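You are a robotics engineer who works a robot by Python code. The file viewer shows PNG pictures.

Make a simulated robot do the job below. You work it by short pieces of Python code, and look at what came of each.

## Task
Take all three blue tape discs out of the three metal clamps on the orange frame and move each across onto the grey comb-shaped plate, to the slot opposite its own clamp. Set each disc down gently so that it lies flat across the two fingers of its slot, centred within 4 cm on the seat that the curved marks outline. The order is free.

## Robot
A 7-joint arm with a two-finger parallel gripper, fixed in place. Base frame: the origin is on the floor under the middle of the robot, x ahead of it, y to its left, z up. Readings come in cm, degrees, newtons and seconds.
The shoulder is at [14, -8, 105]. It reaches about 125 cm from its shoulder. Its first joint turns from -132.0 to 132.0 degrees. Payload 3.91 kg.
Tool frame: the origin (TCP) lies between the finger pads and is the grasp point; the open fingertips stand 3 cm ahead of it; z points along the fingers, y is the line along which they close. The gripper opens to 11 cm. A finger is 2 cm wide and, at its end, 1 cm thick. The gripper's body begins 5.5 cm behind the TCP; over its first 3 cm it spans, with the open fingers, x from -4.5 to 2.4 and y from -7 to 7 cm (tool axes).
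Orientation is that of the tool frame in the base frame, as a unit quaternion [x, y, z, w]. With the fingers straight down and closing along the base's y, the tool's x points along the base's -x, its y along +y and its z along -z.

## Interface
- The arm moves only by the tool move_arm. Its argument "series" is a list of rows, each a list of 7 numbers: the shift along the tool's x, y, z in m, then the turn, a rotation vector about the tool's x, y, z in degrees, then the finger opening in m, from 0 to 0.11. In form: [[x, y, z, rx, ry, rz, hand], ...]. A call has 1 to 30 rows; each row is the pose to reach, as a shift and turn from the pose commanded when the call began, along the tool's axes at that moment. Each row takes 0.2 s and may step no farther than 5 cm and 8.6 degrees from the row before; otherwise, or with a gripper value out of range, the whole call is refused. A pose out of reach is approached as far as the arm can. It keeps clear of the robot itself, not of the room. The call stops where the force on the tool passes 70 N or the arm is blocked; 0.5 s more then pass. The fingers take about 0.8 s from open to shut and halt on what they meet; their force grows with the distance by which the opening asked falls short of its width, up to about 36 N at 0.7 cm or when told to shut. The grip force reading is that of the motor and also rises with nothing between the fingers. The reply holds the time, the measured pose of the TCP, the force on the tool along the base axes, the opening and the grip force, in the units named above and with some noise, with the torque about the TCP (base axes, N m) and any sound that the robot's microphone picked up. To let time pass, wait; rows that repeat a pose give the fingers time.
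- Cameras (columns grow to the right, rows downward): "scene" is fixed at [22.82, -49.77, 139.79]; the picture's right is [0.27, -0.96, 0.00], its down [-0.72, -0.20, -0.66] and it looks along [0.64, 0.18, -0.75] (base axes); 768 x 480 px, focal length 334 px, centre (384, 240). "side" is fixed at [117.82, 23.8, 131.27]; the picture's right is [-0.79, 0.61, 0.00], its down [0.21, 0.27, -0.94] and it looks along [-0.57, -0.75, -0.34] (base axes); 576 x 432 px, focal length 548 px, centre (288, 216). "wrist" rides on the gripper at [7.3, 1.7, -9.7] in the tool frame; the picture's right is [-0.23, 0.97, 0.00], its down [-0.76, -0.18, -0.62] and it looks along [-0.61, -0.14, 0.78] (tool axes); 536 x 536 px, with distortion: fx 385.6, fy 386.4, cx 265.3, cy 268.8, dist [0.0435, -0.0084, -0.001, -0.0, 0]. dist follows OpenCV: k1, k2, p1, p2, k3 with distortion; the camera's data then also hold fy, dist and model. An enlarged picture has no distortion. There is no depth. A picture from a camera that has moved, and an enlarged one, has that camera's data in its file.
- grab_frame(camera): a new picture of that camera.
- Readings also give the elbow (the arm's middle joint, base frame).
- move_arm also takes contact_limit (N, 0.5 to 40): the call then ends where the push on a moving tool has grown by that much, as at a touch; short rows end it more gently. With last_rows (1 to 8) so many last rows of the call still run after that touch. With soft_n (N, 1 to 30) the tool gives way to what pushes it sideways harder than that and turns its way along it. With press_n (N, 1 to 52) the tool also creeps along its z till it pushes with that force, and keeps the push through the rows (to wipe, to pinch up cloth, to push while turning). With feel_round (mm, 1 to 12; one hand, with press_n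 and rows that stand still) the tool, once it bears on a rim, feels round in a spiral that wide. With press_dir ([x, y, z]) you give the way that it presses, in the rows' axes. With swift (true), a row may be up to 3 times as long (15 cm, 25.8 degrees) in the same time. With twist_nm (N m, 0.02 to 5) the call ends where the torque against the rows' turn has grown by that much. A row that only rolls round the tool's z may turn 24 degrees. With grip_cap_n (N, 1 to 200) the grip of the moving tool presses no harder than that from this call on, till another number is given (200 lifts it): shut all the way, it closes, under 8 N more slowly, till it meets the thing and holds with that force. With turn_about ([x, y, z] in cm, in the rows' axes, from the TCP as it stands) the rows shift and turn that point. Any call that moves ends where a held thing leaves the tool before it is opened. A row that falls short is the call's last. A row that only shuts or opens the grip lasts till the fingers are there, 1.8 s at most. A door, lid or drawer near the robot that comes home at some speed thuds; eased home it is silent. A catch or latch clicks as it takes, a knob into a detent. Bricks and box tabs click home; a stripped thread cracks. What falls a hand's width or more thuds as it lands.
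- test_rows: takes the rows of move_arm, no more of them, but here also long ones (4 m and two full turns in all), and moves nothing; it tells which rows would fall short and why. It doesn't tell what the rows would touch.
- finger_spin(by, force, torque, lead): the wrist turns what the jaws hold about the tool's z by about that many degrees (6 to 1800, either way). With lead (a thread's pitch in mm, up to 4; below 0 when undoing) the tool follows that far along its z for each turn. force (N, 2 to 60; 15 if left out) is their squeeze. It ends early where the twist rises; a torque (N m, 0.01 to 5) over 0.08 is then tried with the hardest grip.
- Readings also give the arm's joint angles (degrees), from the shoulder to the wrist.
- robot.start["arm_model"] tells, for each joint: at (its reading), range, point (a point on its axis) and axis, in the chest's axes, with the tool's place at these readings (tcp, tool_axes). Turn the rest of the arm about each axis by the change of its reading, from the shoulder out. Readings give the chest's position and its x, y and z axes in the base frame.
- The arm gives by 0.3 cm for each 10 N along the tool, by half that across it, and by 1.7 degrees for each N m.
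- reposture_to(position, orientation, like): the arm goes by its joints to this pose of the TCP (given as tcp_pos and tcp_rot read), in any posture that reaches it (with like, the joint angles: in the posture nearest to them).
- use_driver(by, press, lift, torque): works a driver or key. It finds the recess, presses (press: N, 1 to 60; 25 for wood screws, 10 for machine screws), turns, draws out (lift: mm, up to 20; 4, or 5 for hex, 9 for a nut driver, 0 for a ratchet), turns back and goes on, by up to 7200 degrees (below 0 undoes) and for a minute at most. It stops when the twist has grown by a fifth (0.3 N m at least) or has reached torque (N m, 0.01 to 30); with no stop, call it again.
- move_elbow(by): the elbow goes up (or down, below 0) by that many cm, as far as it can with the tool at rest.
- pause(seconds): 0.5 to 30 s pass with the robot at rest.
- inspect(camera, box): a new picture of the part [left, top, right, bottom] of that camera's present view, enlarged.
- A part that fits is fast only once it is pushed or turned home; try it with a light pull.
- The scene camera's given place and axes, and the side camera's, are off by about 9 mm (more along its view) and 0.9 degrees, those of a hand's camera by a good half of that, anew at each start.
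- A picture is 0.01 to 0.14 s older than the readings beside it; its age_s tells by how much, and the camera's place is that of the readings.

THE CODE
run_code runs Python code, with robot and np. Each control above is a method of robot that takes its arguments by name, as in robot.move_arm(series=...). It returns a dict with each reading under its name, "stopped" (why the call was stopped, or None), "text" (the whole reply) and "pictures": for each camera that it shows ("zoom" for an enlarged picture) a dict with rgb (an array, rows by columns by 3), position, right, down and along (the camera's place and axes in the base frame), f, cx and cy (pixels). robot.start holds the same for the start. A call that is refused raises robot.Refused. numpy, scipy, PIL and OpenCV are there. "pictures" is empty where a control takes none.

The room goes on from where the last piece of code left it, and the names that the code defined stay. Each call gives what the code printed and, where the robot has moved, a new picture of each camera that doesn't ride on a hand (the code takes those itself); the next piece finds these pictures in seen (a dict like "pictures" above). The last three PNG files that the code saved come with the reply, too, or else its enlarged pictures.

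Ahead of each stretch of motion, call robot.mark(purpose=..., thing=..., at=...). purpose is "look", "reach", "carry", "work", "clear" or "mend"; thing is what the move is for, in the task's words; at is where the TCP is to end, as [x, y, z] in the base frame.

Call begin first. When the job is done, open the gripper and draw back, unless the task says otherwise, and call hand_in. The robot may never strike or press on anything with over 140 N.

Request:
begin()

```text
The code runs in /workdir/runs/start0.
clock: 0.0
tcp_pos: [64.33, -8.07, 114.44]
tcp_rot: [0.0, 1.0, 0.0, 0.0]
ft_force: [0.7, 0.2, 0.2]
ft_torque: [-0.03, 0.02, 0.0]
gripper_width: 10.99
grasp_force: 0.0
joint angles: [0.4, 1.9, 0.2, 121.6, 0.0, 56.4, -0.2]
elbow: [20.19, -8.03, 158.82]
chest position: [14.01, 0.05, 104.91]
chest axes: [[1.0, -0.0002, 0.0], [0.0002, 1.0, 0.0], [0.0, 0.0, 1.0]]
at 0 s; pictures: scene, side
```

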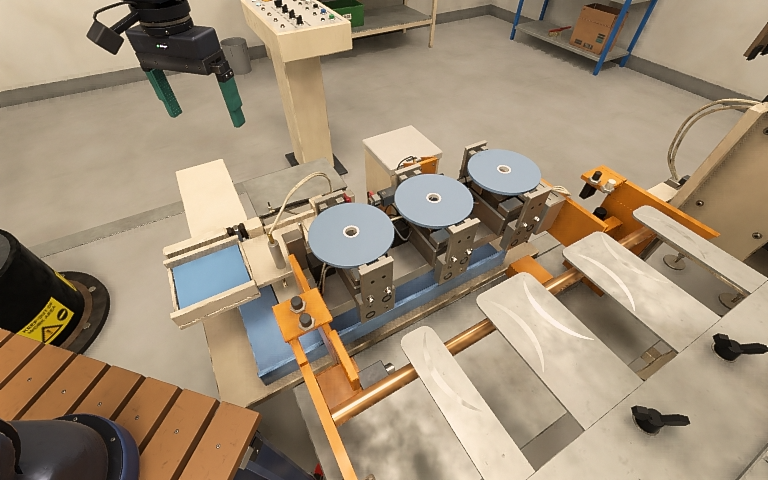

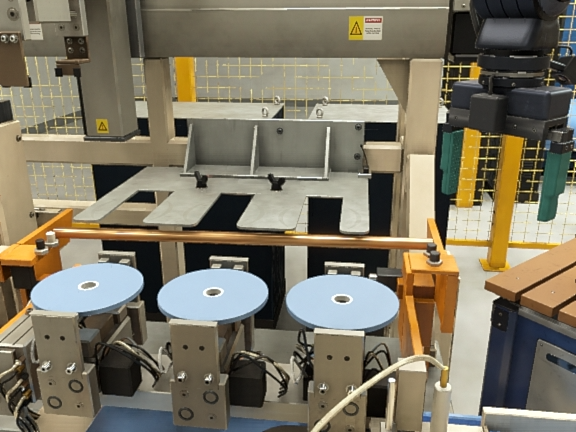

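```python
from PIL import Image
import cv2
print(robot.start.keys())
print(robot.start['arm_model'])
for k,v in robot.start['pictures'].items():
    print(k,{a:b for a,b in v.items() if a!='rgb'})
def save(p,name,scale=1):
    im=Image.fromarray(np.asarray(p['rgb']).astype(np.uint8))
    if scale!=1: im=im.resize((int(im.width*scale),int(im.height*scale)),Image.LANCZOS)
    im.save(name)
z1=robot.inspect(camera='scene',box=[280,120,580,340])['pictures']['zoom']
z2=robot.inspect(camera='side',box=[0,220,288,432])['pictures']['zoom']
w0=robot.grab_frame(camera='wrist')['pictures']['wrist']
save(z1,'a.png');save(z2,'b.png');save(w0,'c.png')
for v in (z1,z2,w0): print(v['rgb'].shape,{a:b for a,b in v.items() if a!='rgb'})
```

```text
dict_keys(['stopped', 'text', 'clock', 'tcp_pos', 'tcp_rot', 'ft_force', 'ft_torque', 'gripper_width', 'grasp_force', 'joint angles', 'elbow', 'chest position', 'chest axes', 'pictures', 'arm_model'])
{'at': [0.36, 1.93, 0.16, 121.65, -0.01, 56.43, -0.19], 'range': [[-129.0, 129.0], [-84.0, 118.0], [-147.0, 147.0], [2.0, 147.0], [-164.0, 164.0], [-115.0, 115.0], [-172.0, 172.0]], 'point': [[0.0, -8.0, -16.98], [0.0, -8.0, 0.02], [0.54, -8.0, 16.23], [6.26, -8.02, 53.92], [22.04, -8.08, 48.8], [50.32, -8.18, 30.03], [50.32, -8.18, 23.03]], 'axis': [[0.0, 0.0, -1.0], [0.0063, 1.0, 0.0], [0.0336, -0.0002, 0.9994], [0.0036, 1.0, 0.0001], [0.8332, -0.0029, -0.553], [0.0035, 1.0, -0.0001], [-0.0001, -0.0001, -1.0]], 'slides': [False, False, False, False, False, False, False], 'tcp': [50.32, -8.18, 9.53], 'tool_axes': [[-1.0, 0.0002, 0.0001], [0.0002, 1.0, -0.0001], [-0.0001, -0.0001, -1.0]]}
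scene {'position': array([ 22.82, -49.77, 139.79]), 'right': array([ 0.2736, -0.9618,  0.    ]), 'down': array([-0.72  , -0.2048, -0.6631]), 'along': array([ 0.6378,  0.1814, -0.7485]), 'f': 333.5, 'cx': 384.0, 'cy': 240.0, 'age_s': 0.046}
wrist {'position': array([ 57.09,  -6.67, 124.21]), 'right': array([2.268e-01, 9.739e-01, 6.000e-04]), 'down': array([ 0.7619, -0.1777,  0.6228]), 'along': array([ 0.6066, -0.1408, -0.7825]), 'f': 385.6, 'cx': 265.3, 'cy': 268.8, 'fy': 386.4, 'dist': array([ 0.0435, -0.0084, -0.001 , -0.    ,  0.    ]), 'model': 'radial', 'age_s': 0.032}
side {'position': array([117.82,  23.8 , 131.27]), 'right': array([-0.7933,  0.6089,  0.    ]), 'down': array([ 0.2072,  0.2699, -0.9403]), 'along': array([-0.5726, -0.7459, -0.3403]), 'f': 547.5, 'cx': 288.0, 'cy': 216.0, 'age_s': 0.04}
(480, 768, 3) {'position': array([ 22.82, -49.77, 139.79]), 'right': array([ 0.2736, -0.9618,  0.    ]), 'down': array([-0.72  , -0.2048, -0.6631]), 'along': array([ 0.6378,  0.1814, -0.7485]), 'f': 727.6, 'cx': 283.6, 'cy': 261.8, 'age_s': 0.046}
(432, 576, 3) {'position': array([117.82,  23.8 , 131.27]), 'right': array([-0.7933,  0.6089,  0.    ]), 'down': array([ 0.2072,  0.2699, -0.9403]), 'along': array([-0.5726, -0.7459, -0.3403]), 'f': 1095.0, 'cx': 576.0, 'cy': 0.0, 'age_s': 0.04}
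(536, 536, 3) {'position': array([ 57.09,  -6.67, 124.21]), 'right': array([2.268e-01, 9.739e-01, 6.000e-04]), 'down': array([ 0.7619, -0.1777,  0.6228]), 'along': array([ 0.6066, -0.1408, -0.7825]), 'f': 385.6, 'cx': 265.3, 'cy': 268.8, 'fy': 386.4, 'dist': array([ 0.0435, -0.0084, -0.001 , -0.    ,  0.    ]), 'model': 'radial', 'age_s': 0.032}
at 0 s; pictures: a.png, b.png, c.png
```

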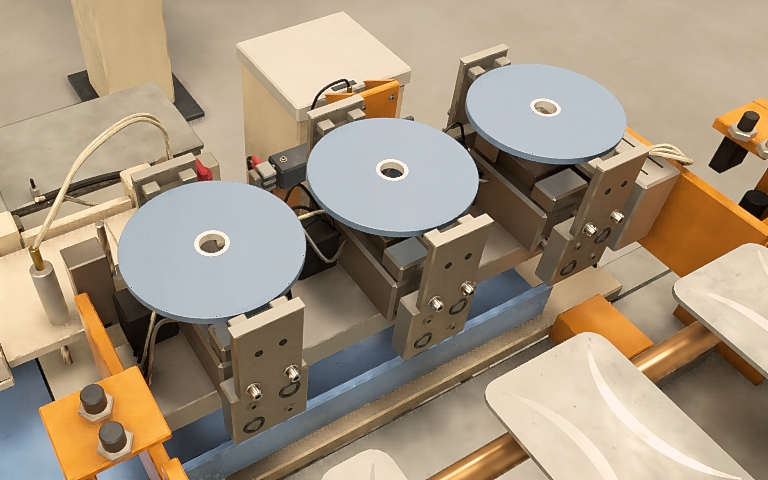

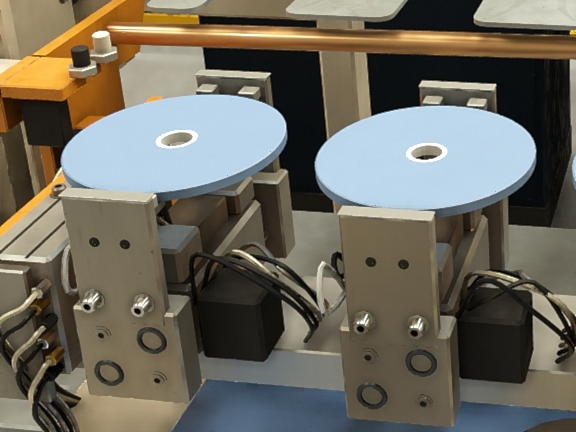

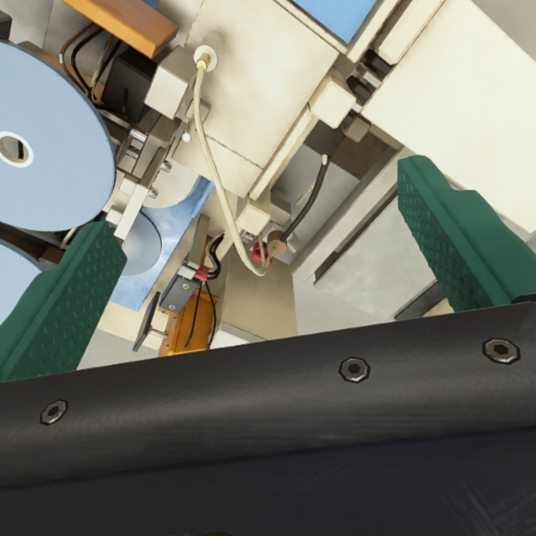

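```python
def insp(cam,box,name=None):
    p=robot.inspect(camera=cam,box=box)['pictures']['zoom']
    if name: save(p,name)
    return p
sA=insp('scene',[290,185,418,275],'a.png')
sB=insp('scene',[370,155,498,240],'b.png')
sC=insp('scene',[440,130,568,210],'c.png')
for v in (sA,sB,sC): print(v['rgb'].shape,v['f'],v['cx'],v['cy'])
```

```text
(480, 768, 3) 1778.5 544.0 293.3
(480, 768, 3) 1883.1 101.6 480.0
(480, 768, 3) 2000.8 -336.0 660.0
at 0 s; pictures: a.png, b.png, c.png
```

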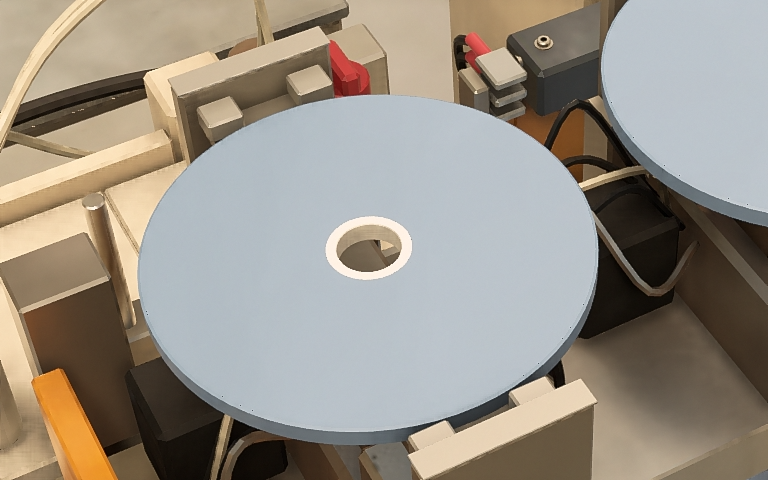

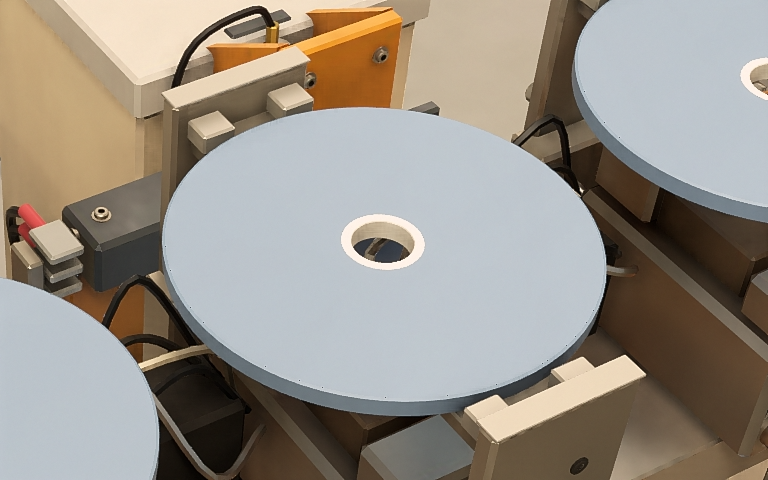

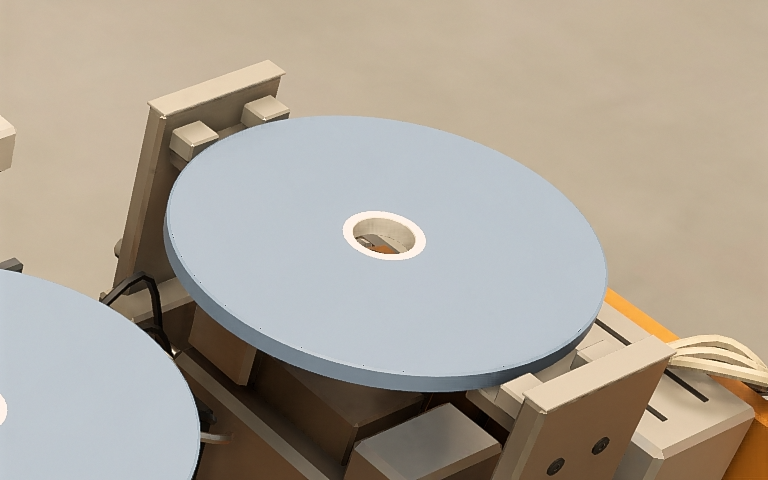

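```python
dA=insp('side',[275,250,411,352],'a.png')
dB=insp('side',[145,245,281,347],'b.png')
dC=insp('side',[20,238,156,340],'c.png')
for v in (dA,dB,dC): print(v['rgb'].shape,v['f'],v['cx'],v['cy'])
```

```text
(432, 576, 3) 2318.9 55.1 -144.0
(432, 576, 3) 2318.9 605.6 -122.8
(432, 576, 3) 2318.9 1135.1 -93.2
at 0 s; pictures: a.png, b.png, c.png
```

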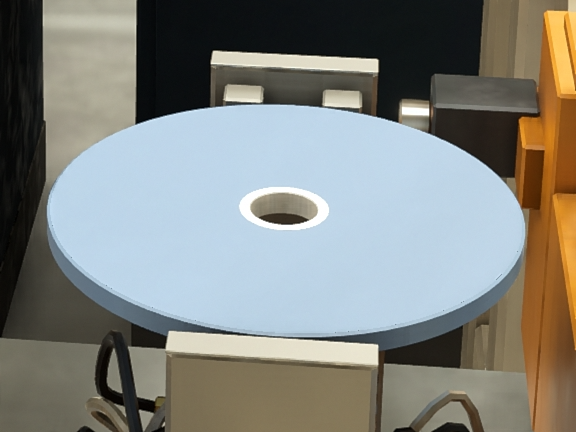

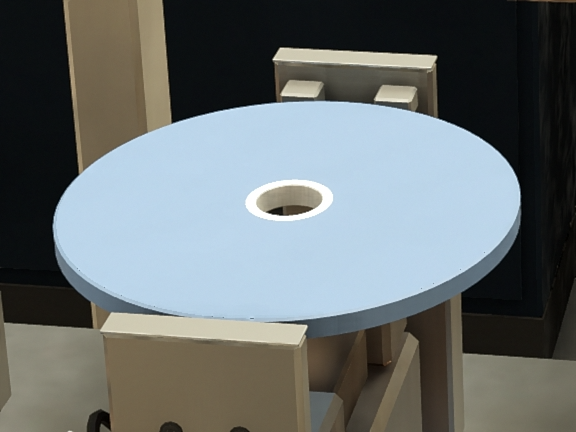

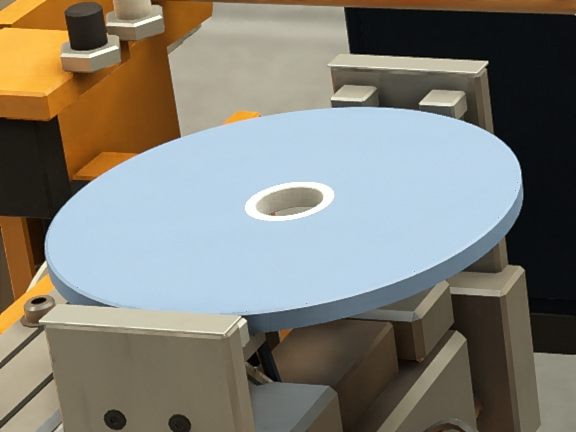

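```python
sP=insp('scene',[380,190,768,480],'a.png')
dP=insp('side',[60,130,250,270],'b.png')
dQ=insp('side',[210,130,400,270],'c.png')
for v in (sP,dP,dQ): print(v['rgb'].shape,v['f'],v['cx'],v['cy'])
```

```text
(480, 768, 3) 551.9 132.4 82.8
(432, 576, 3) 1659.8 691.2 264.5
(432, 576, 3) 1659.8 236.5 264.5
at 0 s; pictures: a.png, b.png, c.png
```

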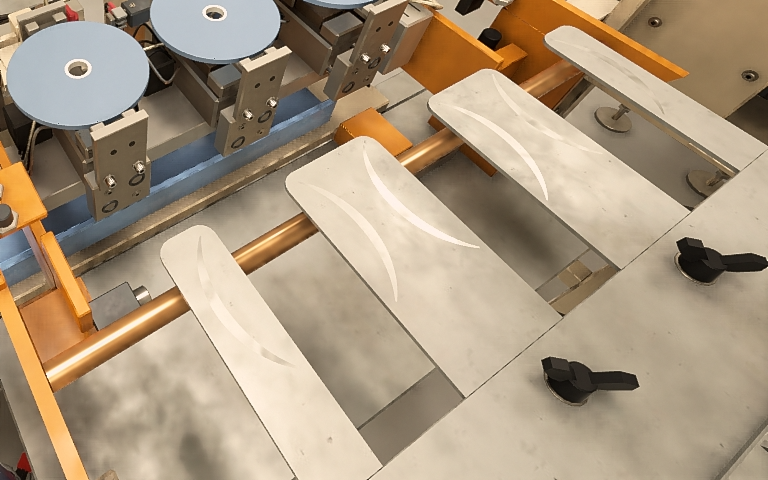

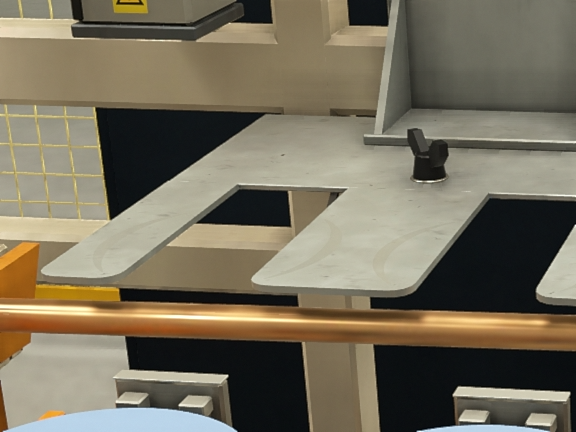

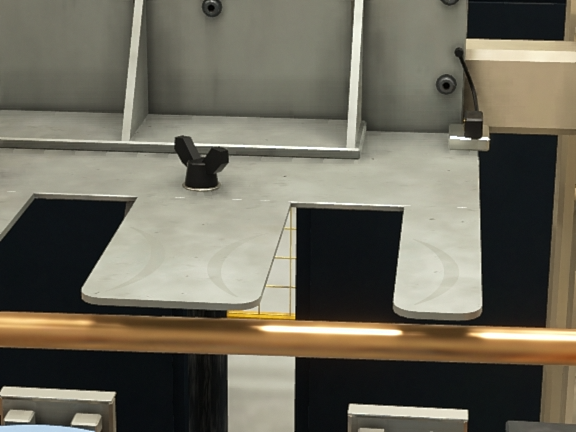

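```python
np.set_printoptions(precision=2,suppress=True,linewidth=150)
def ray(p,u,v):
    if 'dist' in p and p.get('dist') is not None:
        K=np.array([[p['f'],0,p['cx']],[0,p.get('fy',p['f']),p['cy']],[0,0,1]])
        x,y=cv2.undistortPoints(np.array([[[u,v]]],float),K,np.array(p['dist'],float))[0,0]
    else:
        x=(u-p['cx'])/p['f'];y=(v-p['cy'])/p.get('fy',p['f'])
    d=np.array(p['along'])+x*np.array(p['right'])+y*np.array(p['down'])
    return np.array(p['position'],float),d/np.linalg.norm(d)
def tri(*obs):
    A=np.zeros((3,3));b=np.zeros(3);rs=[ray(*o) for o in obs]
    for o,d in rs:
        M=np.eye(3)-np.outer(d,d);A+=M;b+=M@o
    X=np.linalg.solve(A,b)
    return X,np.array([np.linalg.norm(np.cross(X-o,d)) for o,d in rs])
def onz(p,u,v,z):
    o,d=ray(p,u,v);return o+d*(z-o[2])/d[2]
def proj(p,X):
    X=np.atleast_2d(X)-p['position']
    c=np.stack([X@p['right'],X@p['down'],X@p['along']],1)
    if 'dist' in p and p.get('dist') is not None:
        K=np.array([[p['f'],0,p['cx']],[0,p.get('fy',p['f']),p['cy']],[0,0,1]])
        return cv2.projectPoints(c,np.zeros(3),np.zeros(3),K,np.array(p['dist'],float))[0][:,0]
    return np.stack([p['cx']+p['f']*c[:,0]/c[:,2],p['cy']+p.get('fy',p['f'])*c[:,1]/c[:,2]],1)
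print('A',tri((sA,369,248),(dA,284,208)), tri((sA,369,248),(dA,284,208),(w0,12,150)), tri((sA,369,248),(w0,12,150)))
print('B',tri((sB,383,242),(dB,289,200)))
print('C',tri((sC,384.5,235.5),(dC,289.5,201)))
pairs={
'A far jaw L':((sA,597,403),(dA,211,52)),
'A far jaw R':((sA,419,478),(dA,379,60)),
'A near jaw':((sA,169,79),(dA,378,364)),
'A near jaw2':((sA,320,27),(dA,166,351)),
'B far':((sB,646,374),(dB,277,48)),
'B far2':((sB,494,441),(dB,437,56)),
'B near':((sB,162,93),(dB,303,342)),
'B near2':((sB,296,46),(dB,100,331)),
'C far':((sC,676,351),(dC,333,55)),
'C far2':((sC,545,413),(dC,488,62)),
'C near':((sC,148,102),(dC,229,335)),
'C near2':((sC,269,60),(dC,39,322)),
'slot1 a':((sP,384,466),(dQ,404,207)),
'slot1 b':((sP,466,396),(dQ,291,202)),
'slot2 a':((sP,562,318),(dQ,137,197)),
'slot2 b':((sP,622,268),(dQ,34,194)),
'slot3 a':((sP,692,211),(dP,349,188)),
'slot3 b':((sP,738,173),(dP,238,184)),
}
for k,o in pairs.items(): print(k,*tri(*o))
```

```text
A (array([ 65.35, -30.78,  90.36]), array([0.02, 0.02])) (array([ 65.15, -31.04,  90.52]), array([0.19, 0.29, 0.36])) (array([ 64.92, -31.04,  91.  ]), array([0.11, 0.11]))
B (array([ 80.01, -45.01,  90.35]), array([0.05, 0.05]))
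C (array([ 94.94, -59.57,  90.35]), array([0.12, 0.12]))
A far jaw L [ 59.83 -41.18  91.26] [0.03 0.03]
A far jaw R [ 55.06 -36.29  91.36] [0.02 0.02]
A near jaw [ 71.18 -20.17  91.33] [0.04 0.04]
A near jaw2 [ 75.96 -24.89  91.29] [0.02 0.02]
B far [ 74.4  -55.54  91.31] [0.05 0.05]
B far2 [ 69.56 -50.71  91.34] [0.06 0.06]
B near [ 85.57 -34.5   91.37] [0.07 0.07]
B near2 [ 90.46 -39.22  91.31] [0.05 0.05]
C far [ 89.34 -70.24  91.27] [0.09 0.09]
C far2 [ 84.34 -65.48  91.27] [0.1 0.1]
C near [100.39 -49.18  91.29] [0.18 0.18]
C near2 [105.23 -53.93  91.28] [0.14 0.14]
slot1 a [ 33.13 -65.48  91.79] [0.17 0.17]
slot1 b [ 39.47 -71.56  91.92] [0.2 0.2]
slot2 a [ 48.04 -80.12  91.8 ] [0.11 0.11]
slot2 b [ 54.07 -85.99  91.88] [0.29 0.29]
slot3 a [ 62.18 -94.05  91.93] [0.28 0.28]
slot3 b [  68.69 -100.51   91.76] [0.09 0.09]
at 0 s; pictures: none, as the robot has not moved
```

```python
def rect(p,z,c,size,res,ang=0):
    n=int(size/res);g=(np.arange(n)-n/2+.5)*res
    U=np.array([np.cos(ang),np.sin(ang),0]);V=np.array([np.sin(ang),-np.cos(ang),0])
    uu,vv=np.meshgrid(g,g)
    X=np.array([c[0],c[1],z])+uu[...,None]*U+vv[...,None]*V
    q=proj(p,X.reshape(-1,3)).reshape(n,n,2).astype(np.float32)
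    return cv2.remap(np.asarray(p['rgb']).astype(np.uint8),q[...,0]-0.5,q[...,1]-0.5,cv2.INTER_CUBIC)
ang=np.radians(-44.4)
Uv=np.array([np.cos(ang),np.sin(ang),0]);Vv=np.array([np.sin(ang),-np.cos(ang),0])
cA=np.array([65.35,-30.78,90.36]);cB=np.array([80.01,-45.01,90.35]);cC=np.array([94.94,-59.57,90.35])
def grid(im,res,step=1):
    im=im.copy();n=im.shape[0]
    k=int(n*res/2/step)
    ov=im.copy()
    for i in range(-k,k+1):
        x=int(round(n/2+i*step/res))
        col=(255,0,0) if i==0 else ((0,0,255) if i%5==0 else (0,120,0))
        cv2.line(ov,(x,0),(x,n),col,1);cv2.line(ov,(0,x),(n,x),col,1)
    return cv2.addWeighted(im,.7,ov,.3,0)
Image.fromarray(grid(rect(sA,90.36,cA,24,0.025,ang),0.025)).save('a.png')
Image.fromarray(grid(rect(dA,90.36,cA,24,0.025,ang),0.025)).save('b.png')
Image.fromarray(grid(rect(sP,91.85,cB+30*Vv,70,0.07,ang),0.07,2)).save('c.png')
for p,pts in((dA,[(48,210),(525,222),(251,208),(317,209),(239,208),(329,209)]),(sA,[(139,275),(597,245),(336,249),(402,247),(326,249),(412,247)])):
    P=[onz(p,*q,90.36) for q in pts]
    print([round(np.linalg.norm(x-cA),2) for x in P])
```

```text
[np.float64(8.65), np.float64(8.64), np.float64(1.23), np.float64(1.17), np.float64(1.67), np.float64(1.61)]
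[np.float64(8.66), np.float64(8.65), np.float64(1.27), np.float64(1.23), np.float64(1.65), np.float64(1.61)]
at 0 s; pictures: a.png, b.png, c.png
```

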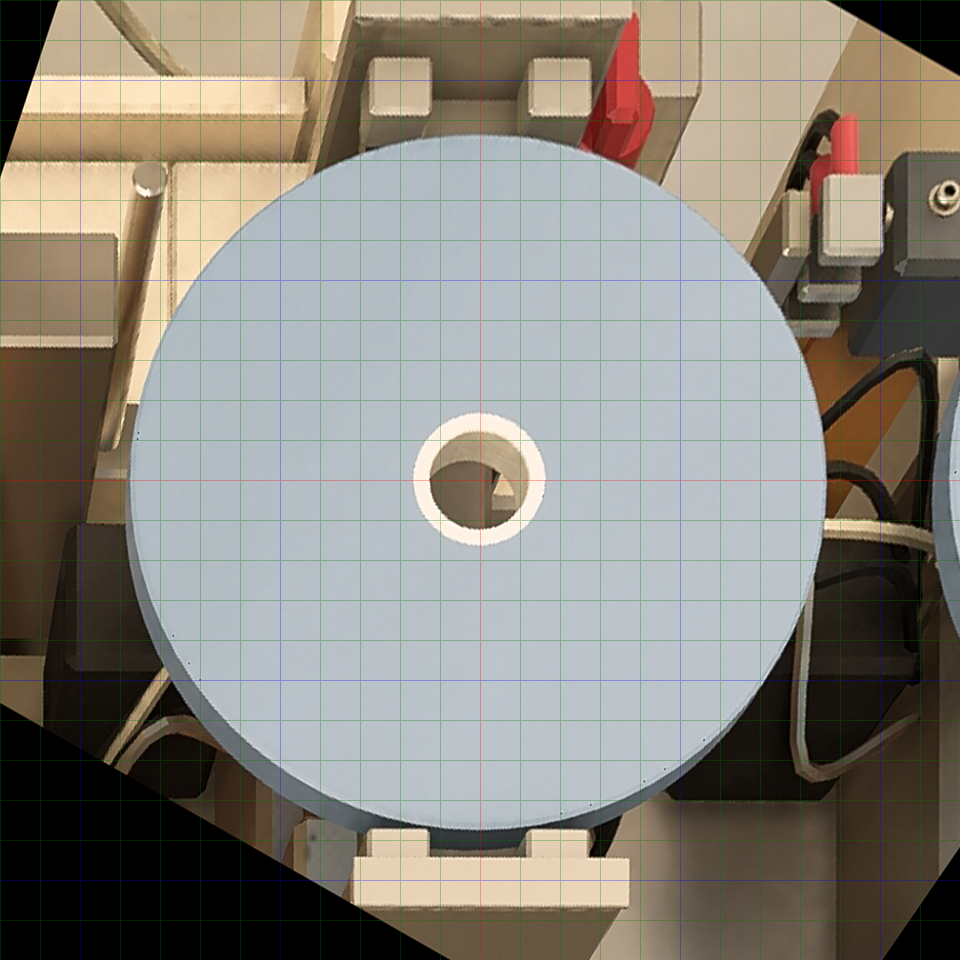

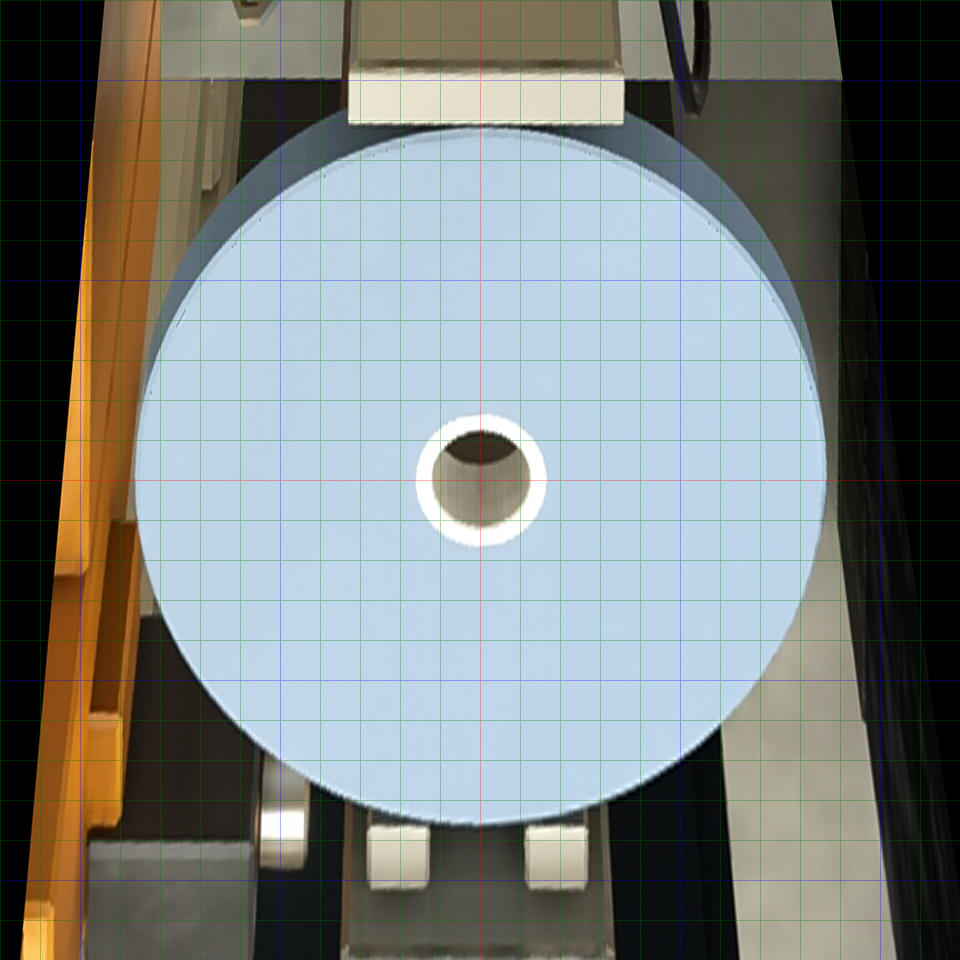

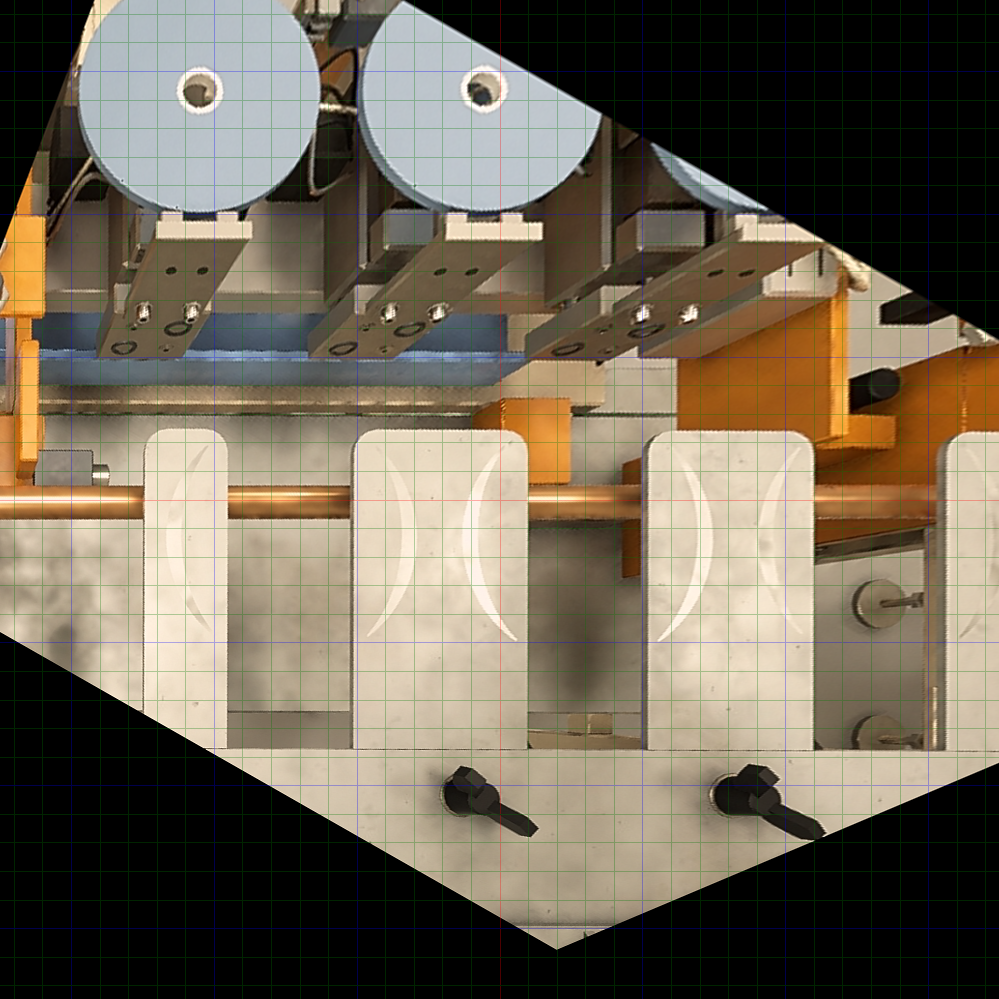

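```python
f1=insp('side',[425,120,576,233],'a.png')
f2=insp('scene',[130,55,258,135],'b.png')
f3=insp('wrist',[370,130,536,296],'c.png')
for v in (f1,f2,f3): print(v['rgb'].shape,v['f'],v['cx'],v['cy'])
tcp=np.array(robot.start['tcp_pos'])
for s in (1,-1):
    P=np.array([tcp+[dx,s*dy,-3] for dx,dy in((1,5.5),(-1,5.5),(-1,6.5),(1,6.5))])
    print(s,proj(f1,P),proj(f2,P),proj(f3,P),sep='\n')
```

```text
(432, 576, 3) 2088.5 -522.6 366.7
(480, 768, 3) 2000.8 1524.0 1110.0
(536, 536, 3) 1258.4 -334.9 447.5
1
[[423.54 390.85]
 [462.24 375.35]
 [497.52 385.37]
 [459.02 401.29]]
[[336.56 354.8 ]
 [289.64 389.28]
 [259.17 384.28]
 [306.62 350.02]]
[[176.2  237.64]
 [179.94  73.09]
 [279.33  51.93]
 [267.11 219.91]]
-1
[[ 87.23 291.92]
 [126.96 280.07]
 [100.58 272.57]
 [ 60.84 284.15]]
[[678.98 409.46]
 [638.46 446.52]
 [671.46 451.94]
 [711.34 414.62]]
[[-717.94  412.11]
 [-788.15  279.18]
 [-866.17  295.79]
 [-790.7   426.3 ]]
at 0 s; pictures: a.png, b.png, c.png
```

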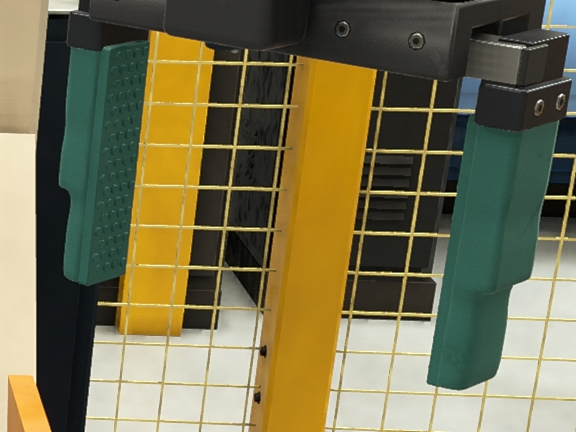

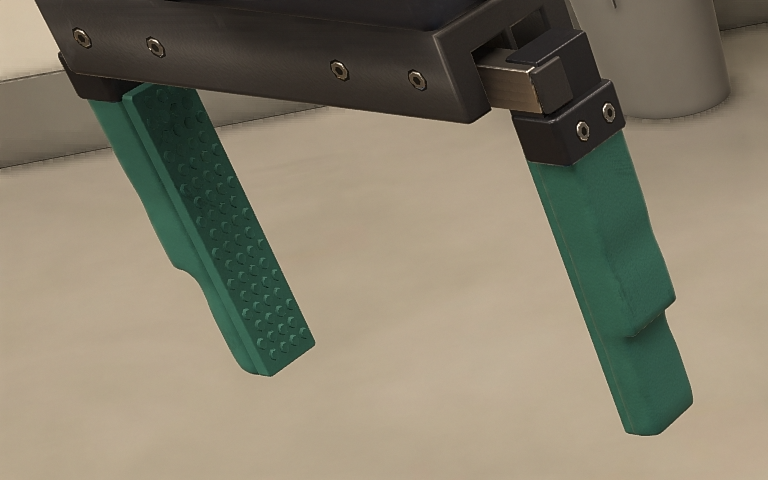

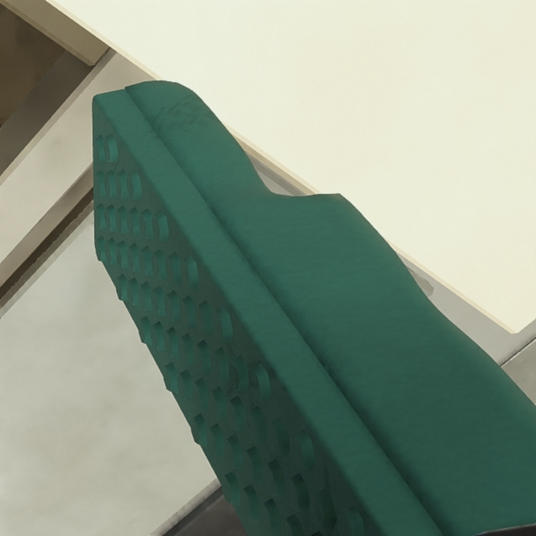

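```python
o1=insp('side',[0,0,288,216],'a.png')
o2=insp('scene',[576,0,768,120],'b.png')
o3=insp('scene',[540,80,768,260],'c.png')
for v in (o1,o2,o3): print(v['rgb'].shape,v['f'],v['cx'],v['cy'])
def uvz(X): 
    X=np.asarray(X);return np.array([(X-cA)@Uv,(X-cA)@Vv,X[2]])
print(uvz(sA['position']),uvz(dA['position']),uvz([14,-8,105]),uvz(tcp))
# rod
for z in (86,88,90,92,94,96):
    print(z,uvz(onz(sP,275,244,z)),uvz(onz(dQ,300,337,z)))
```

```text
(432, 576, 3) 1095.0 576.0 432.0
(480, 768, 3) 1333.9 -768.0 960.0
(480, 768, 3) 889.2 -256.0 426.7
[-17.1   43.32 139.79] [ -0.7  -75.71 131.27] [-52.63  19.65 105.  ] [-16.62 -15.51 114.44]
86 [ 8.29 28.6  86.  ] [ 7.97 33.9  86.  ]
88 [ 7.35 29.15 88.  ] [ 7.58 29.06 88.  ]
90 [ 6.4 29.7 90. ] [ 7.2  24.22 90.  ]
92 [ 5.46 30.24 92.  ] [ 6.82 19.37 92.  ]
94 [ 4.52 30.79 94.  ] [ 6.44 14.53 94.  ]
96 [ 3.57 31.34 96.  ] [ 6.05  9.69 96.  ]
at 0 s; pictures: a.png, b.png, c.png
```

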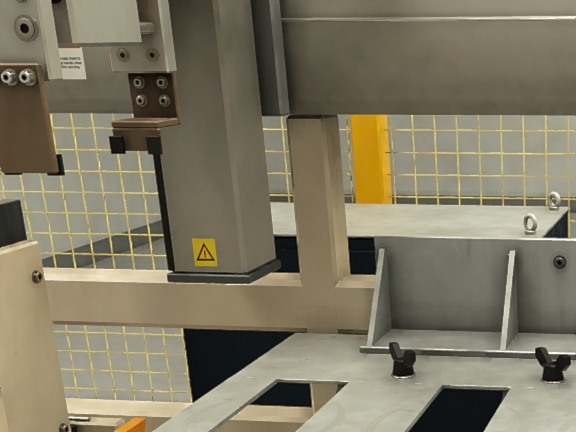

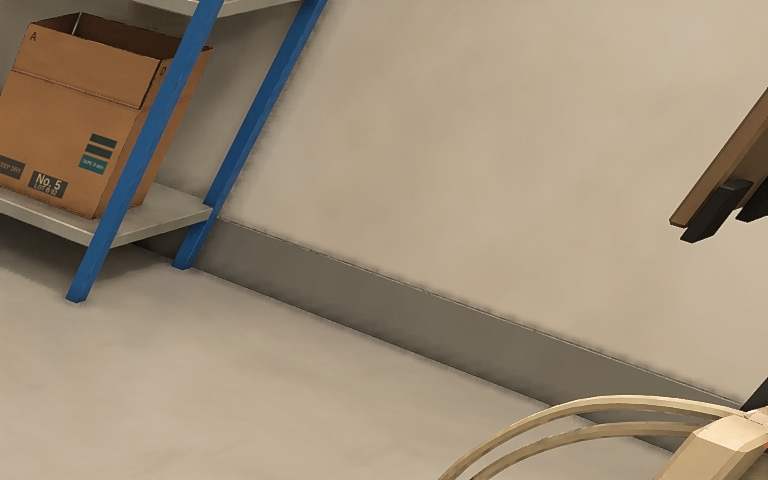

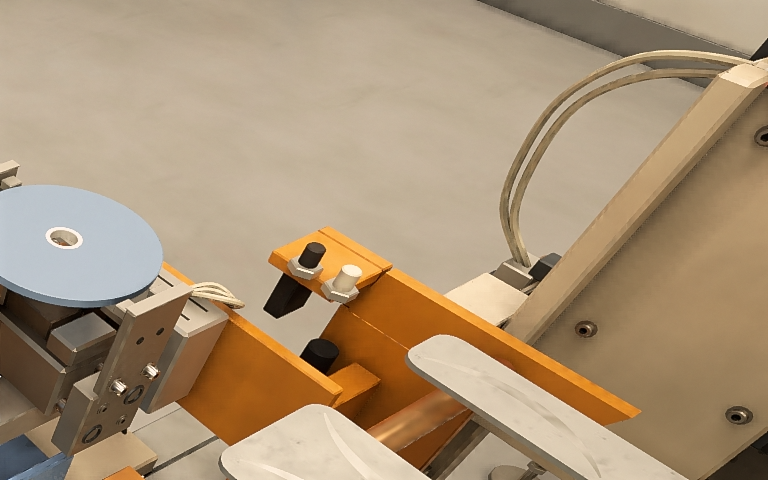

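```python
for q in [(55,172),(2,172),(112,135),(160,137),(116,152),(155,152),(60,174),(18,174)]:
    X,e=tri((o2,688,238),(o1,*q));print(q,X,uvz(X),e)
X,e=tri((o3,735,68),(o1,35,242));print('beige',X,uvz(X),e)
X,e=tri((o3,313,248),(z2,80,48));print('bolt',X,uvz(X),e)
X,e=tri((o3,351,271),(z2,101,33));print('bolt',X,uvz(X),e)
for nm,q in [('col bl',(168,280)),('col br',(252,282)),('col back',(280,266)),('brk',(160,150)),('brk2',(176,70)),('beam',(400,115)),('rib top',(385,248)),('rib bot',(368,345))]:
    o,d=ray(o1,*q)
    print(nm,[uvz(o+d*((v-uvz(o)[1])/(d@Vv))) for v in (20,33,45,60,75)])
print(uvz(onz(o1,362,353,91.85)))
from scipy.spatial.transform import Rotation as R, Slerp
am=robot.start['arm_model'];chest=np.array(robot.start['chest position'])
def fk(q):
    T=np.eye(4);pts=[]
    for i in range(7):
        p=np.array(am['point'][i]);a=np.array(am['axis'][i]);a=a/np.linalg.norm(a)
        pts.append(T[:3,:3]@p+T[:3,3]+chest)
        Rm=R.from_rotvec(a*np.radians(q[i]-am['at'][i])).as_matrix()
        M=np.eye(4);M[:3,:3]=Rm;M[:3,3]=p-Rm@p
        T=T@M
    return T[:3,:3]@np.array(am['tcp'])+T[:3,3]+chest,T[:3,:3]@np.array(am['tool_axes']).T,np.array(pts)
print(fk(robot.start['joint angles']))
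```

```text
(55, 172) [ 92.62 -89.64 119.24] [ 60.67  22.98 119.24] [0.04 0.04]
(2, 172) [ 96.58 -91.92 118.71] [ 65.09  21.83 118.71] [0.57 0.57]
(112, 135) [ 87.57 -86.77 121.67] [ 55.05  24.46 121.67] [0.87 0.87]
(160, 137) [ 83.97 -84.71 122.06] [ 51.03  25.5  122.06] [0.23 0.23]
(116, 152) [ 87.61 -86.78 120.86] [ 55.08  24.44 120.86] [0.1 0.1]
(155, 152) [ 84.64 -85.07 121.26] [ 51.76  25.29 121.26] [0.36 0.36]
(60, 174) [ 92.29 -89.45 119.19] [ 60.3   23.07 119.19] [0.19 0.19]
(18, 174) [ 95.44 -91.26 118.77] [ 63.81  22.16 118.77] [0.3 0.3]
beige [ 94.04 -96.42 111.9 ] [ 66.42  26.83 111.9 ] [0.11 0.11]
bolt [ 96.86 -80.12  92.11] [57.03 13.21 92.11] [0.1 0.1]
bolt [ 94.24 -82.75  92.17] [57.   16.92 92.17] [0.1 0.1]
col bl [array([ 49.25,  20.  , 109.81]), array([ 56.04,  33.  , 106.9 ]), array([ 62.3 ,  45.  , 104.21]), array([ 70.13,  60.  , 100.85]), array([77.96, 75.  , 97.48])]
col br [array([ 41.07,  20.  , 109.84]), array([ 46.74,  33.  , 106.92]), array([ 51.98,  45.  , 104.24]), array([ 58.53,  60.  , 100.88]), array([65.07, 75.  , 97.52])]
col back [array([ 38.23,  20.  , 111.4 ]), array([ 43.51,  33.  , 108.7 ]), array([ 48.4,  45. , 106.2]), array([ 54.5 ,  60.  , 103.09]), array([60.6 , 75.  , 99.98])]
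brk [array([ 48.43,  20.  , 121.64]), array([ 55.1 ,  33.  , 120.33]), array([ 61.26,  45.  , 119.12]), array([ 68.96,  60.  , 117.61]), array([ 76.66,  75.  , 116.1 ])]
brk2 [array([ 46.03,  20.  , 128.46]), array([ 52.38,  33.  , 128.07]), array([ 58.24,  45.  , 127.72]), array([ 65.56,  60.  , 127.28]), array([ 72.88,  75.  , 126.84])]
beam [array([ 26.17,  20.  , 124.83]), array([ 29.82,  33.  , 123.96]), array([ 33.19,  45.  , 123.15]), array([ 37.4 ,  60.  , 122.14]), array([ 41.62,  75.  , 121.13])]
rib top [array([ 28.21,  20.  , 113.27]), array([ 32.14,  33.  , 110.83]), array([ 35.76,  45.  , 108.57]), array([ 40.29,  60.  , 105.75]), array([ 44.82,  75.  , 102.93])]
rib bot [array([ 30.39,  20.  , 104.16]), array([ 34.62,  33.  , 100.48]), array([38.52, 45.  , 97.08]), array([43.39, 60.  , 92.83]), array([48.26, 75.  , 88.58])]
[44.12 59.49 91.85]
(array([ 64.37,  -8.13, 114.5 ]), array([[-1.,  0.,  0.],
       [ 0.,  1.,  0.],
       [-0.,  0., -1.]]), array([[ 14.01,  -7.95,  87.93],
       [ 14.01,  -7.95, 104.93],
       [ 14.54,  -7.95, 121.14],
       [ 20.24,  -7.97, 158.83],
       [ 36.03,  -8.03, 153.74],
       [ 64.34,  -8.13, 135.  ],
       [ 64.35,  -8.13, 128.  ]]))
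at 0 s; pictures: none, as the robot has not moved
```

```python
for i in range(4):
    r=robot.grab_frame(camera='wrist')
    print({k:v for k,v in r.items() if k not in('pictures','text')},r['pictures']['wrist']['position'],r['pictures']['wrist']['along'].tolist())
g1=insp('wrist',[50,190,150,290],'a.png')
g2=insp('wrist',[0,30,200,230],'b.png')
g3=insp('side',[340,320,490,432],'c.png')
for v in (g1,g2,g3): print(v['rgb'].shape,{a:b for a,b in v.items() if a!='rgb'})
```

```text
{'stopped': None, 'taken': ''} [ 57.09  -6.67 124.21] [0.6066, -0.1408, -0.7825]
{'stopped': None, 'taken': ''} [ 57.09  -6.67 124.21] [0.6066, -0.1408, -0.7825]
{'stopped': None, 'taken': ''} [ 57.09  -6.67 124.21] [0.6066, -0.1408, -0.7825]
{'stopped': None, 'taken': ''} [ 57.09  -6.67 124.21] [0.6066, -0.1408, -0.7825]
(536, 536, 3) {'position': array([ 57.09,  -6.67, 124.21]), 'right': array([0.23, 0.97, 0.  ]), 'down': array([ 0.76, -0.18,  0.62]), 'along': array([ 0.61, -0.14, -0.78]), 'f': 2083.2, 'cx': 1152.0, 'cy': 422.0, 'age_s': 0.032}
(536, 536, 3) {'position': array([ 57.09,  -6.67, 124.21]), 'right': array([0.23, 0.97, 0.  ]), 'down': array([ 0.76, -0.18,  0.62]), 'along': array([ 0.61, -0.14, -0.78]), 'f': 1053.0, 'cx': 711.2, 'cy': 639.3, 'age_s': 0.032}
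(432, 576, 3) {'position': array([117.82,  23.8 , 131.27]), 'right': array([-0.79,  0.61,  0.  ]), 'down': array([ 0.21,  0.27, -0.94]), 'along': array([-0.57, -0.75, -0.34]), 'f': 2102.5, 'cx': -199.7, 'cy': -397.4, 'age_s': 0.04}
at 0 s; pictures: a.png, b.png, c.png
```

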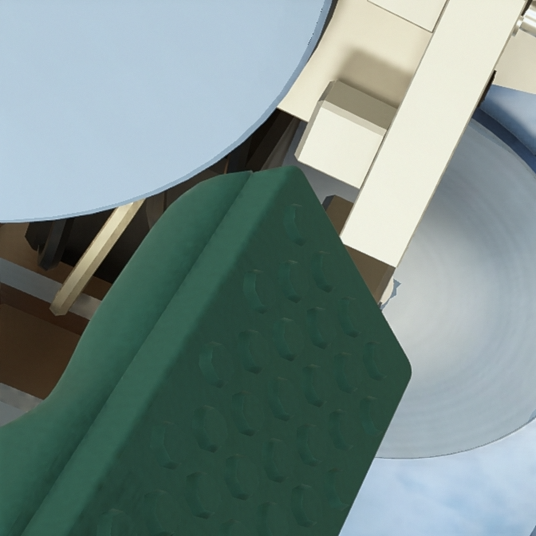

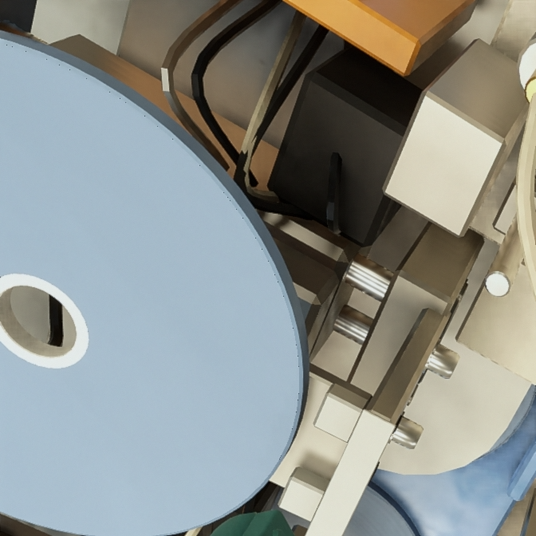

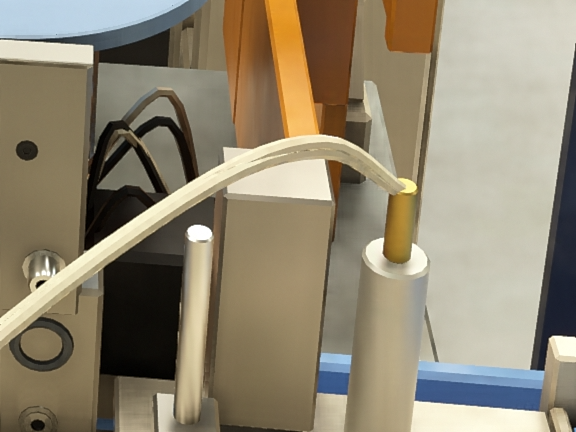

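```python
from scipy.optimize import least_squares
from scipy.ndimage import map_coordinates
def ringfit(p,c,r0=1.63,span=0.25,show=False,mask=None,iters=3):
    # edge between white hub ring and blue tape, on plane z=c[2]
    im=np.asarray(p['rgb']).astype(float);c=np.array(c,float)
    for it in range(iters):
        pts=[]
        for a in np.radians(np.arange(0,360,4)):
            rr=np.linspace(r0-span,r0+span,51);d=np.array([np.cos(a),np.sin(a),0])
            q=proj(p,c+rr[:,None]*d)
            if q.min()<1 or q[:,0].max()>im.shape[1]-2 or q[:,1].max()>im.shape[0]-2: continue
            s=np.stack([map_coordinates(im[...,k],[q[:,1]-.5,q[:,0]-.5],order=1) for k in range(3)],1)
            sig=s[:,0]
            g=np.convolve(-np.gradient(sig),np.ones(5)/5,'same');i=np.argmax(g[6:-6])+6
            inn=s[max(i-12,0)];out=s[min(i+12,50)]
            if inn[0]<190 or out[2]-out[0]<12 or out[0]<110 or inn[0]-out[0]<20: continue
            w=np.clip(g[i-5:i+6],0,None);pts.append(c+(rr[i-5:i+6]@w/w.sum())*d)
        pts=np.array(pts)
        f=least_squares(lambda x:np.hypot(pts[:,0]-x[0],pts[:,1]-x[1])-x[2],[c[0],c[1],r0],loss='soft_l1',f_scale=0.01)
        c[:2]=f.x[:2];r0=f.x[2]
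    return proj(p,c)[0],r0,len(pts),np.std(f.fun)
OBS=[]  # (cam, pic, toolpose or None, key, uv, sigma)
P0=(np.array([64.33,-8.1,114.44]),R.from_quat([0,1,0,0]))
def addobs(cam,p,key,uv,sig=2.,pose=None): OBS.append((cam,{k:v for k,v in p.items() if k!='rgb'},pose,key,np.array(uv,float),sig))
for cam,p,k,uv in [('scene',sA,'A',(369,248)),('side',dA,'A',(284,208)),('scene',sB,'B',(383,242)),('side',dB,'B',(289,200)),('scene',sC,'C',(384.5,235.5)),('side',dC,'C',(289.5,201)),('wrist',g2,'A',(36,321))]:
    q,rr,n,sd=ringfit(p,onz(p,*uv,90.36));print(cam,k,q,round(rr,3),n,round(sd,3))
    addobs(cam,p,k,q,0.7,P0)
def camof(p): return 'scene' if abs(p['position'][0]-22.82)<.01 else 'side'
for k,o in pairs.items():
    for p,u,v in o: addobs(camof(p),p,k,(u,v),2.5)
addobs('scene',sA,'pin',(93.5,200),1.5);addobs('side',g3,'pin',(199,233),1.5);addobs('wrist',g2,'pin',(497.5,284),1.5,P0)
addobs('scene',sA,'post1',(85,233),2);addobs('side',g3,'post1',(224,196),2);addobs('wrist',g2,'post1',(461,237),2,P0)
addobs('scene',sA,'post2',(108,277),2);addobs('side',g3,'post2',(222,148),2);addobs('wrist',g2,'post2',(384,192),2,P0)
addobs('wrist',g1,'A near jaw',(394,267),4,P0)
# fingertip corners: key=('tip',sx,sy,pose,width)
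def tipobs(cam,p,sx,sy,uv,pose,w,sig=2.): addobs(cam,p,('tip',sx,sy,pose,w),uv,sig,pose)
tipobs('scene',f2,-1,1,(316,345),P0,11);tipobs('scene',f2,1,1,(271,378),P0,11)
tipobs('side',f1,-1,-1,(87,286),P0,11);tipobs('side',f1,1,-1,(126,274),P0,11);tipobs('side',f1,-1,1,(426,384),P0,11)
tipobs('wrist',f3,1,1,(92,95),P0,11,3);tipobs('wrist',f3,-1,1,(95,257),P0,11,3)
tipobs('wrist',g1,1,-1,(299,165),P0,11,4);tipobs('wrist',g1,-1,-1,(413,372),P0,11,4)
def corr(cam,p,x,pose=None):
    d=x[{'scene':0,'side':6,'wrist':12}[cam]:][:6]
    t=d[:3];rv=np.radians(d[3:])
    if cam=='wrist': t=pose[1].apply(t);rv=pose[1].apply(rv)
    Rm=R.from_rotvec(rv).as_matrix();q=dict(p);q['position']=np.array(p['position'])+t
    for k in('right','down','along'): q[k]=Rm@np.array(p[k])
    return q
def BA(verbose=True):
    global XC,LM
    keys=sorted({o[3] for o in OBS if isinstance(o[3],str)})
    keys=[k for k in keys if sum(1 for o in OBS if isinstance(o[3],str) and o[3]==k)>1]
    L0=[tri(*[(o[1],*o[4]) for o in OBS if isinstance(o[3],str) and o[3]==k])[0] for k in keys]
    x0=np.r_[np.zeros(18),np.ravel(L0)]
    use=[o for o in OBS if not isinstance(o[3],str) or o[3] in keys]
    def res(x):
        L=dict(zip(keys,x[18:].reshape(-1,3)));out=[]
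        for cam,p,pose,k,uv,sig in use:
            if isinstance(k,str): X=L[k]
            else: X=k[3][0]+k[3][1].apply([k[1]*1.0,k[2]*k[4]/2,3.0])
            out.append((proj(corr(cam,p,x,pose),X)[0]-uv)/sig)
        out.append(x[:12]/0.6);out.append(x[12:18]/0.35)
        out.append([(L['A'][2]-L['B'][2])/.03,(L['C'][2]-L['B'][2])/.03])
        zs=np.array([L[k][2] for k in keys if k.startswith('slot')]);out.append((zs-zs.mean())/.05)
        zs=np.array([L[k][2] for k in keys if 'far' in k or 'near' in k]);out.append((zs-zs.mean())/.05)
        return np.concatenate(out)
    f=least_squares(res,x0,loss='soft_l1',f_scale=1.5)
    XC=f.x[:18];LM=dict(zip(keys,f.x[18:].reshape(-1,3)))
    C=np.linalg.inv(f.jac.T@f.jac);sd=np.sqrt(np.diag(C))
    if verbose:
        print(XC.reshape(3,6))
        for k in('A','B','C','pin','post1','slot1 a','slot3 b'): print(k,LM[k],sd[18+3*keys.index(k):][:3],uvz(LM[k]))
        rs=f.fun[:2*len(use)].reshape(-1,2)
        for o,r_ in zip(use,rs):
            if np.abs(r_).max()>1.5: print('res',o[0],o[3] if isinstance(o[3],str) else o[3][:3],r_*o[5])
BA()
```

```text
scene A [368.96 247.53] 1.646 89 0.008
side A [284.12 208.17] 1.641 90 0.011
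scene B [382.81 241.79] 1.647 32 0.007
side B [289.38 199.97] 1.639 90 0.013
scene C [384.18 235.31] 1.645 63 0.008
side C [289.8 201. ] 1.634 90 0.015
wrist A [ 36.68 322.4 ] 1.613 62 0.005
[[ 0.06  0.3  -0.43 -0.11  0.01 -0.44]
 [-0.04 -0.1   0.02 -0.09 -0.29 -0.11]
 [ 0.07  0.84 -0.12  0.12  0.05 -0.34]]
A [ 65.34 -30.96  90.13] [0.1  0.15 0.13] [ 0.12  0.14 90.13]
B [ 79.88 -45.28  90.14] [0.16 0.24 0.13] [20.53  0.19 90.14]
C [ 94.79 -59.94  90.15] [0.22 0.35 0.14] [41.44  0.23 90.15]
pin [ 69.08 -16.87  85.13] [0.1  0.11 0.16] [ -7.06 -12.55  85.13]
post1 [ 67.06 -17.51  85.39] [0.1  0.11 0.16] [ -8.07 -10.68  85.39]
slot1 a [ 33.1  -65.37  91.58] [0.31 0.38 0.24] [ 1.16 47.28 91.58]
slot3 b [  68.46 -100.71   91.58] [0.35 0.65 0.24] [51.15 47.78 91.58]
res side A near jaw [-4.64 -2.73]
res wrist A near jaw [ 121.19 -262.03]
at 0 s; pictures: none, as the robot has not moved
```

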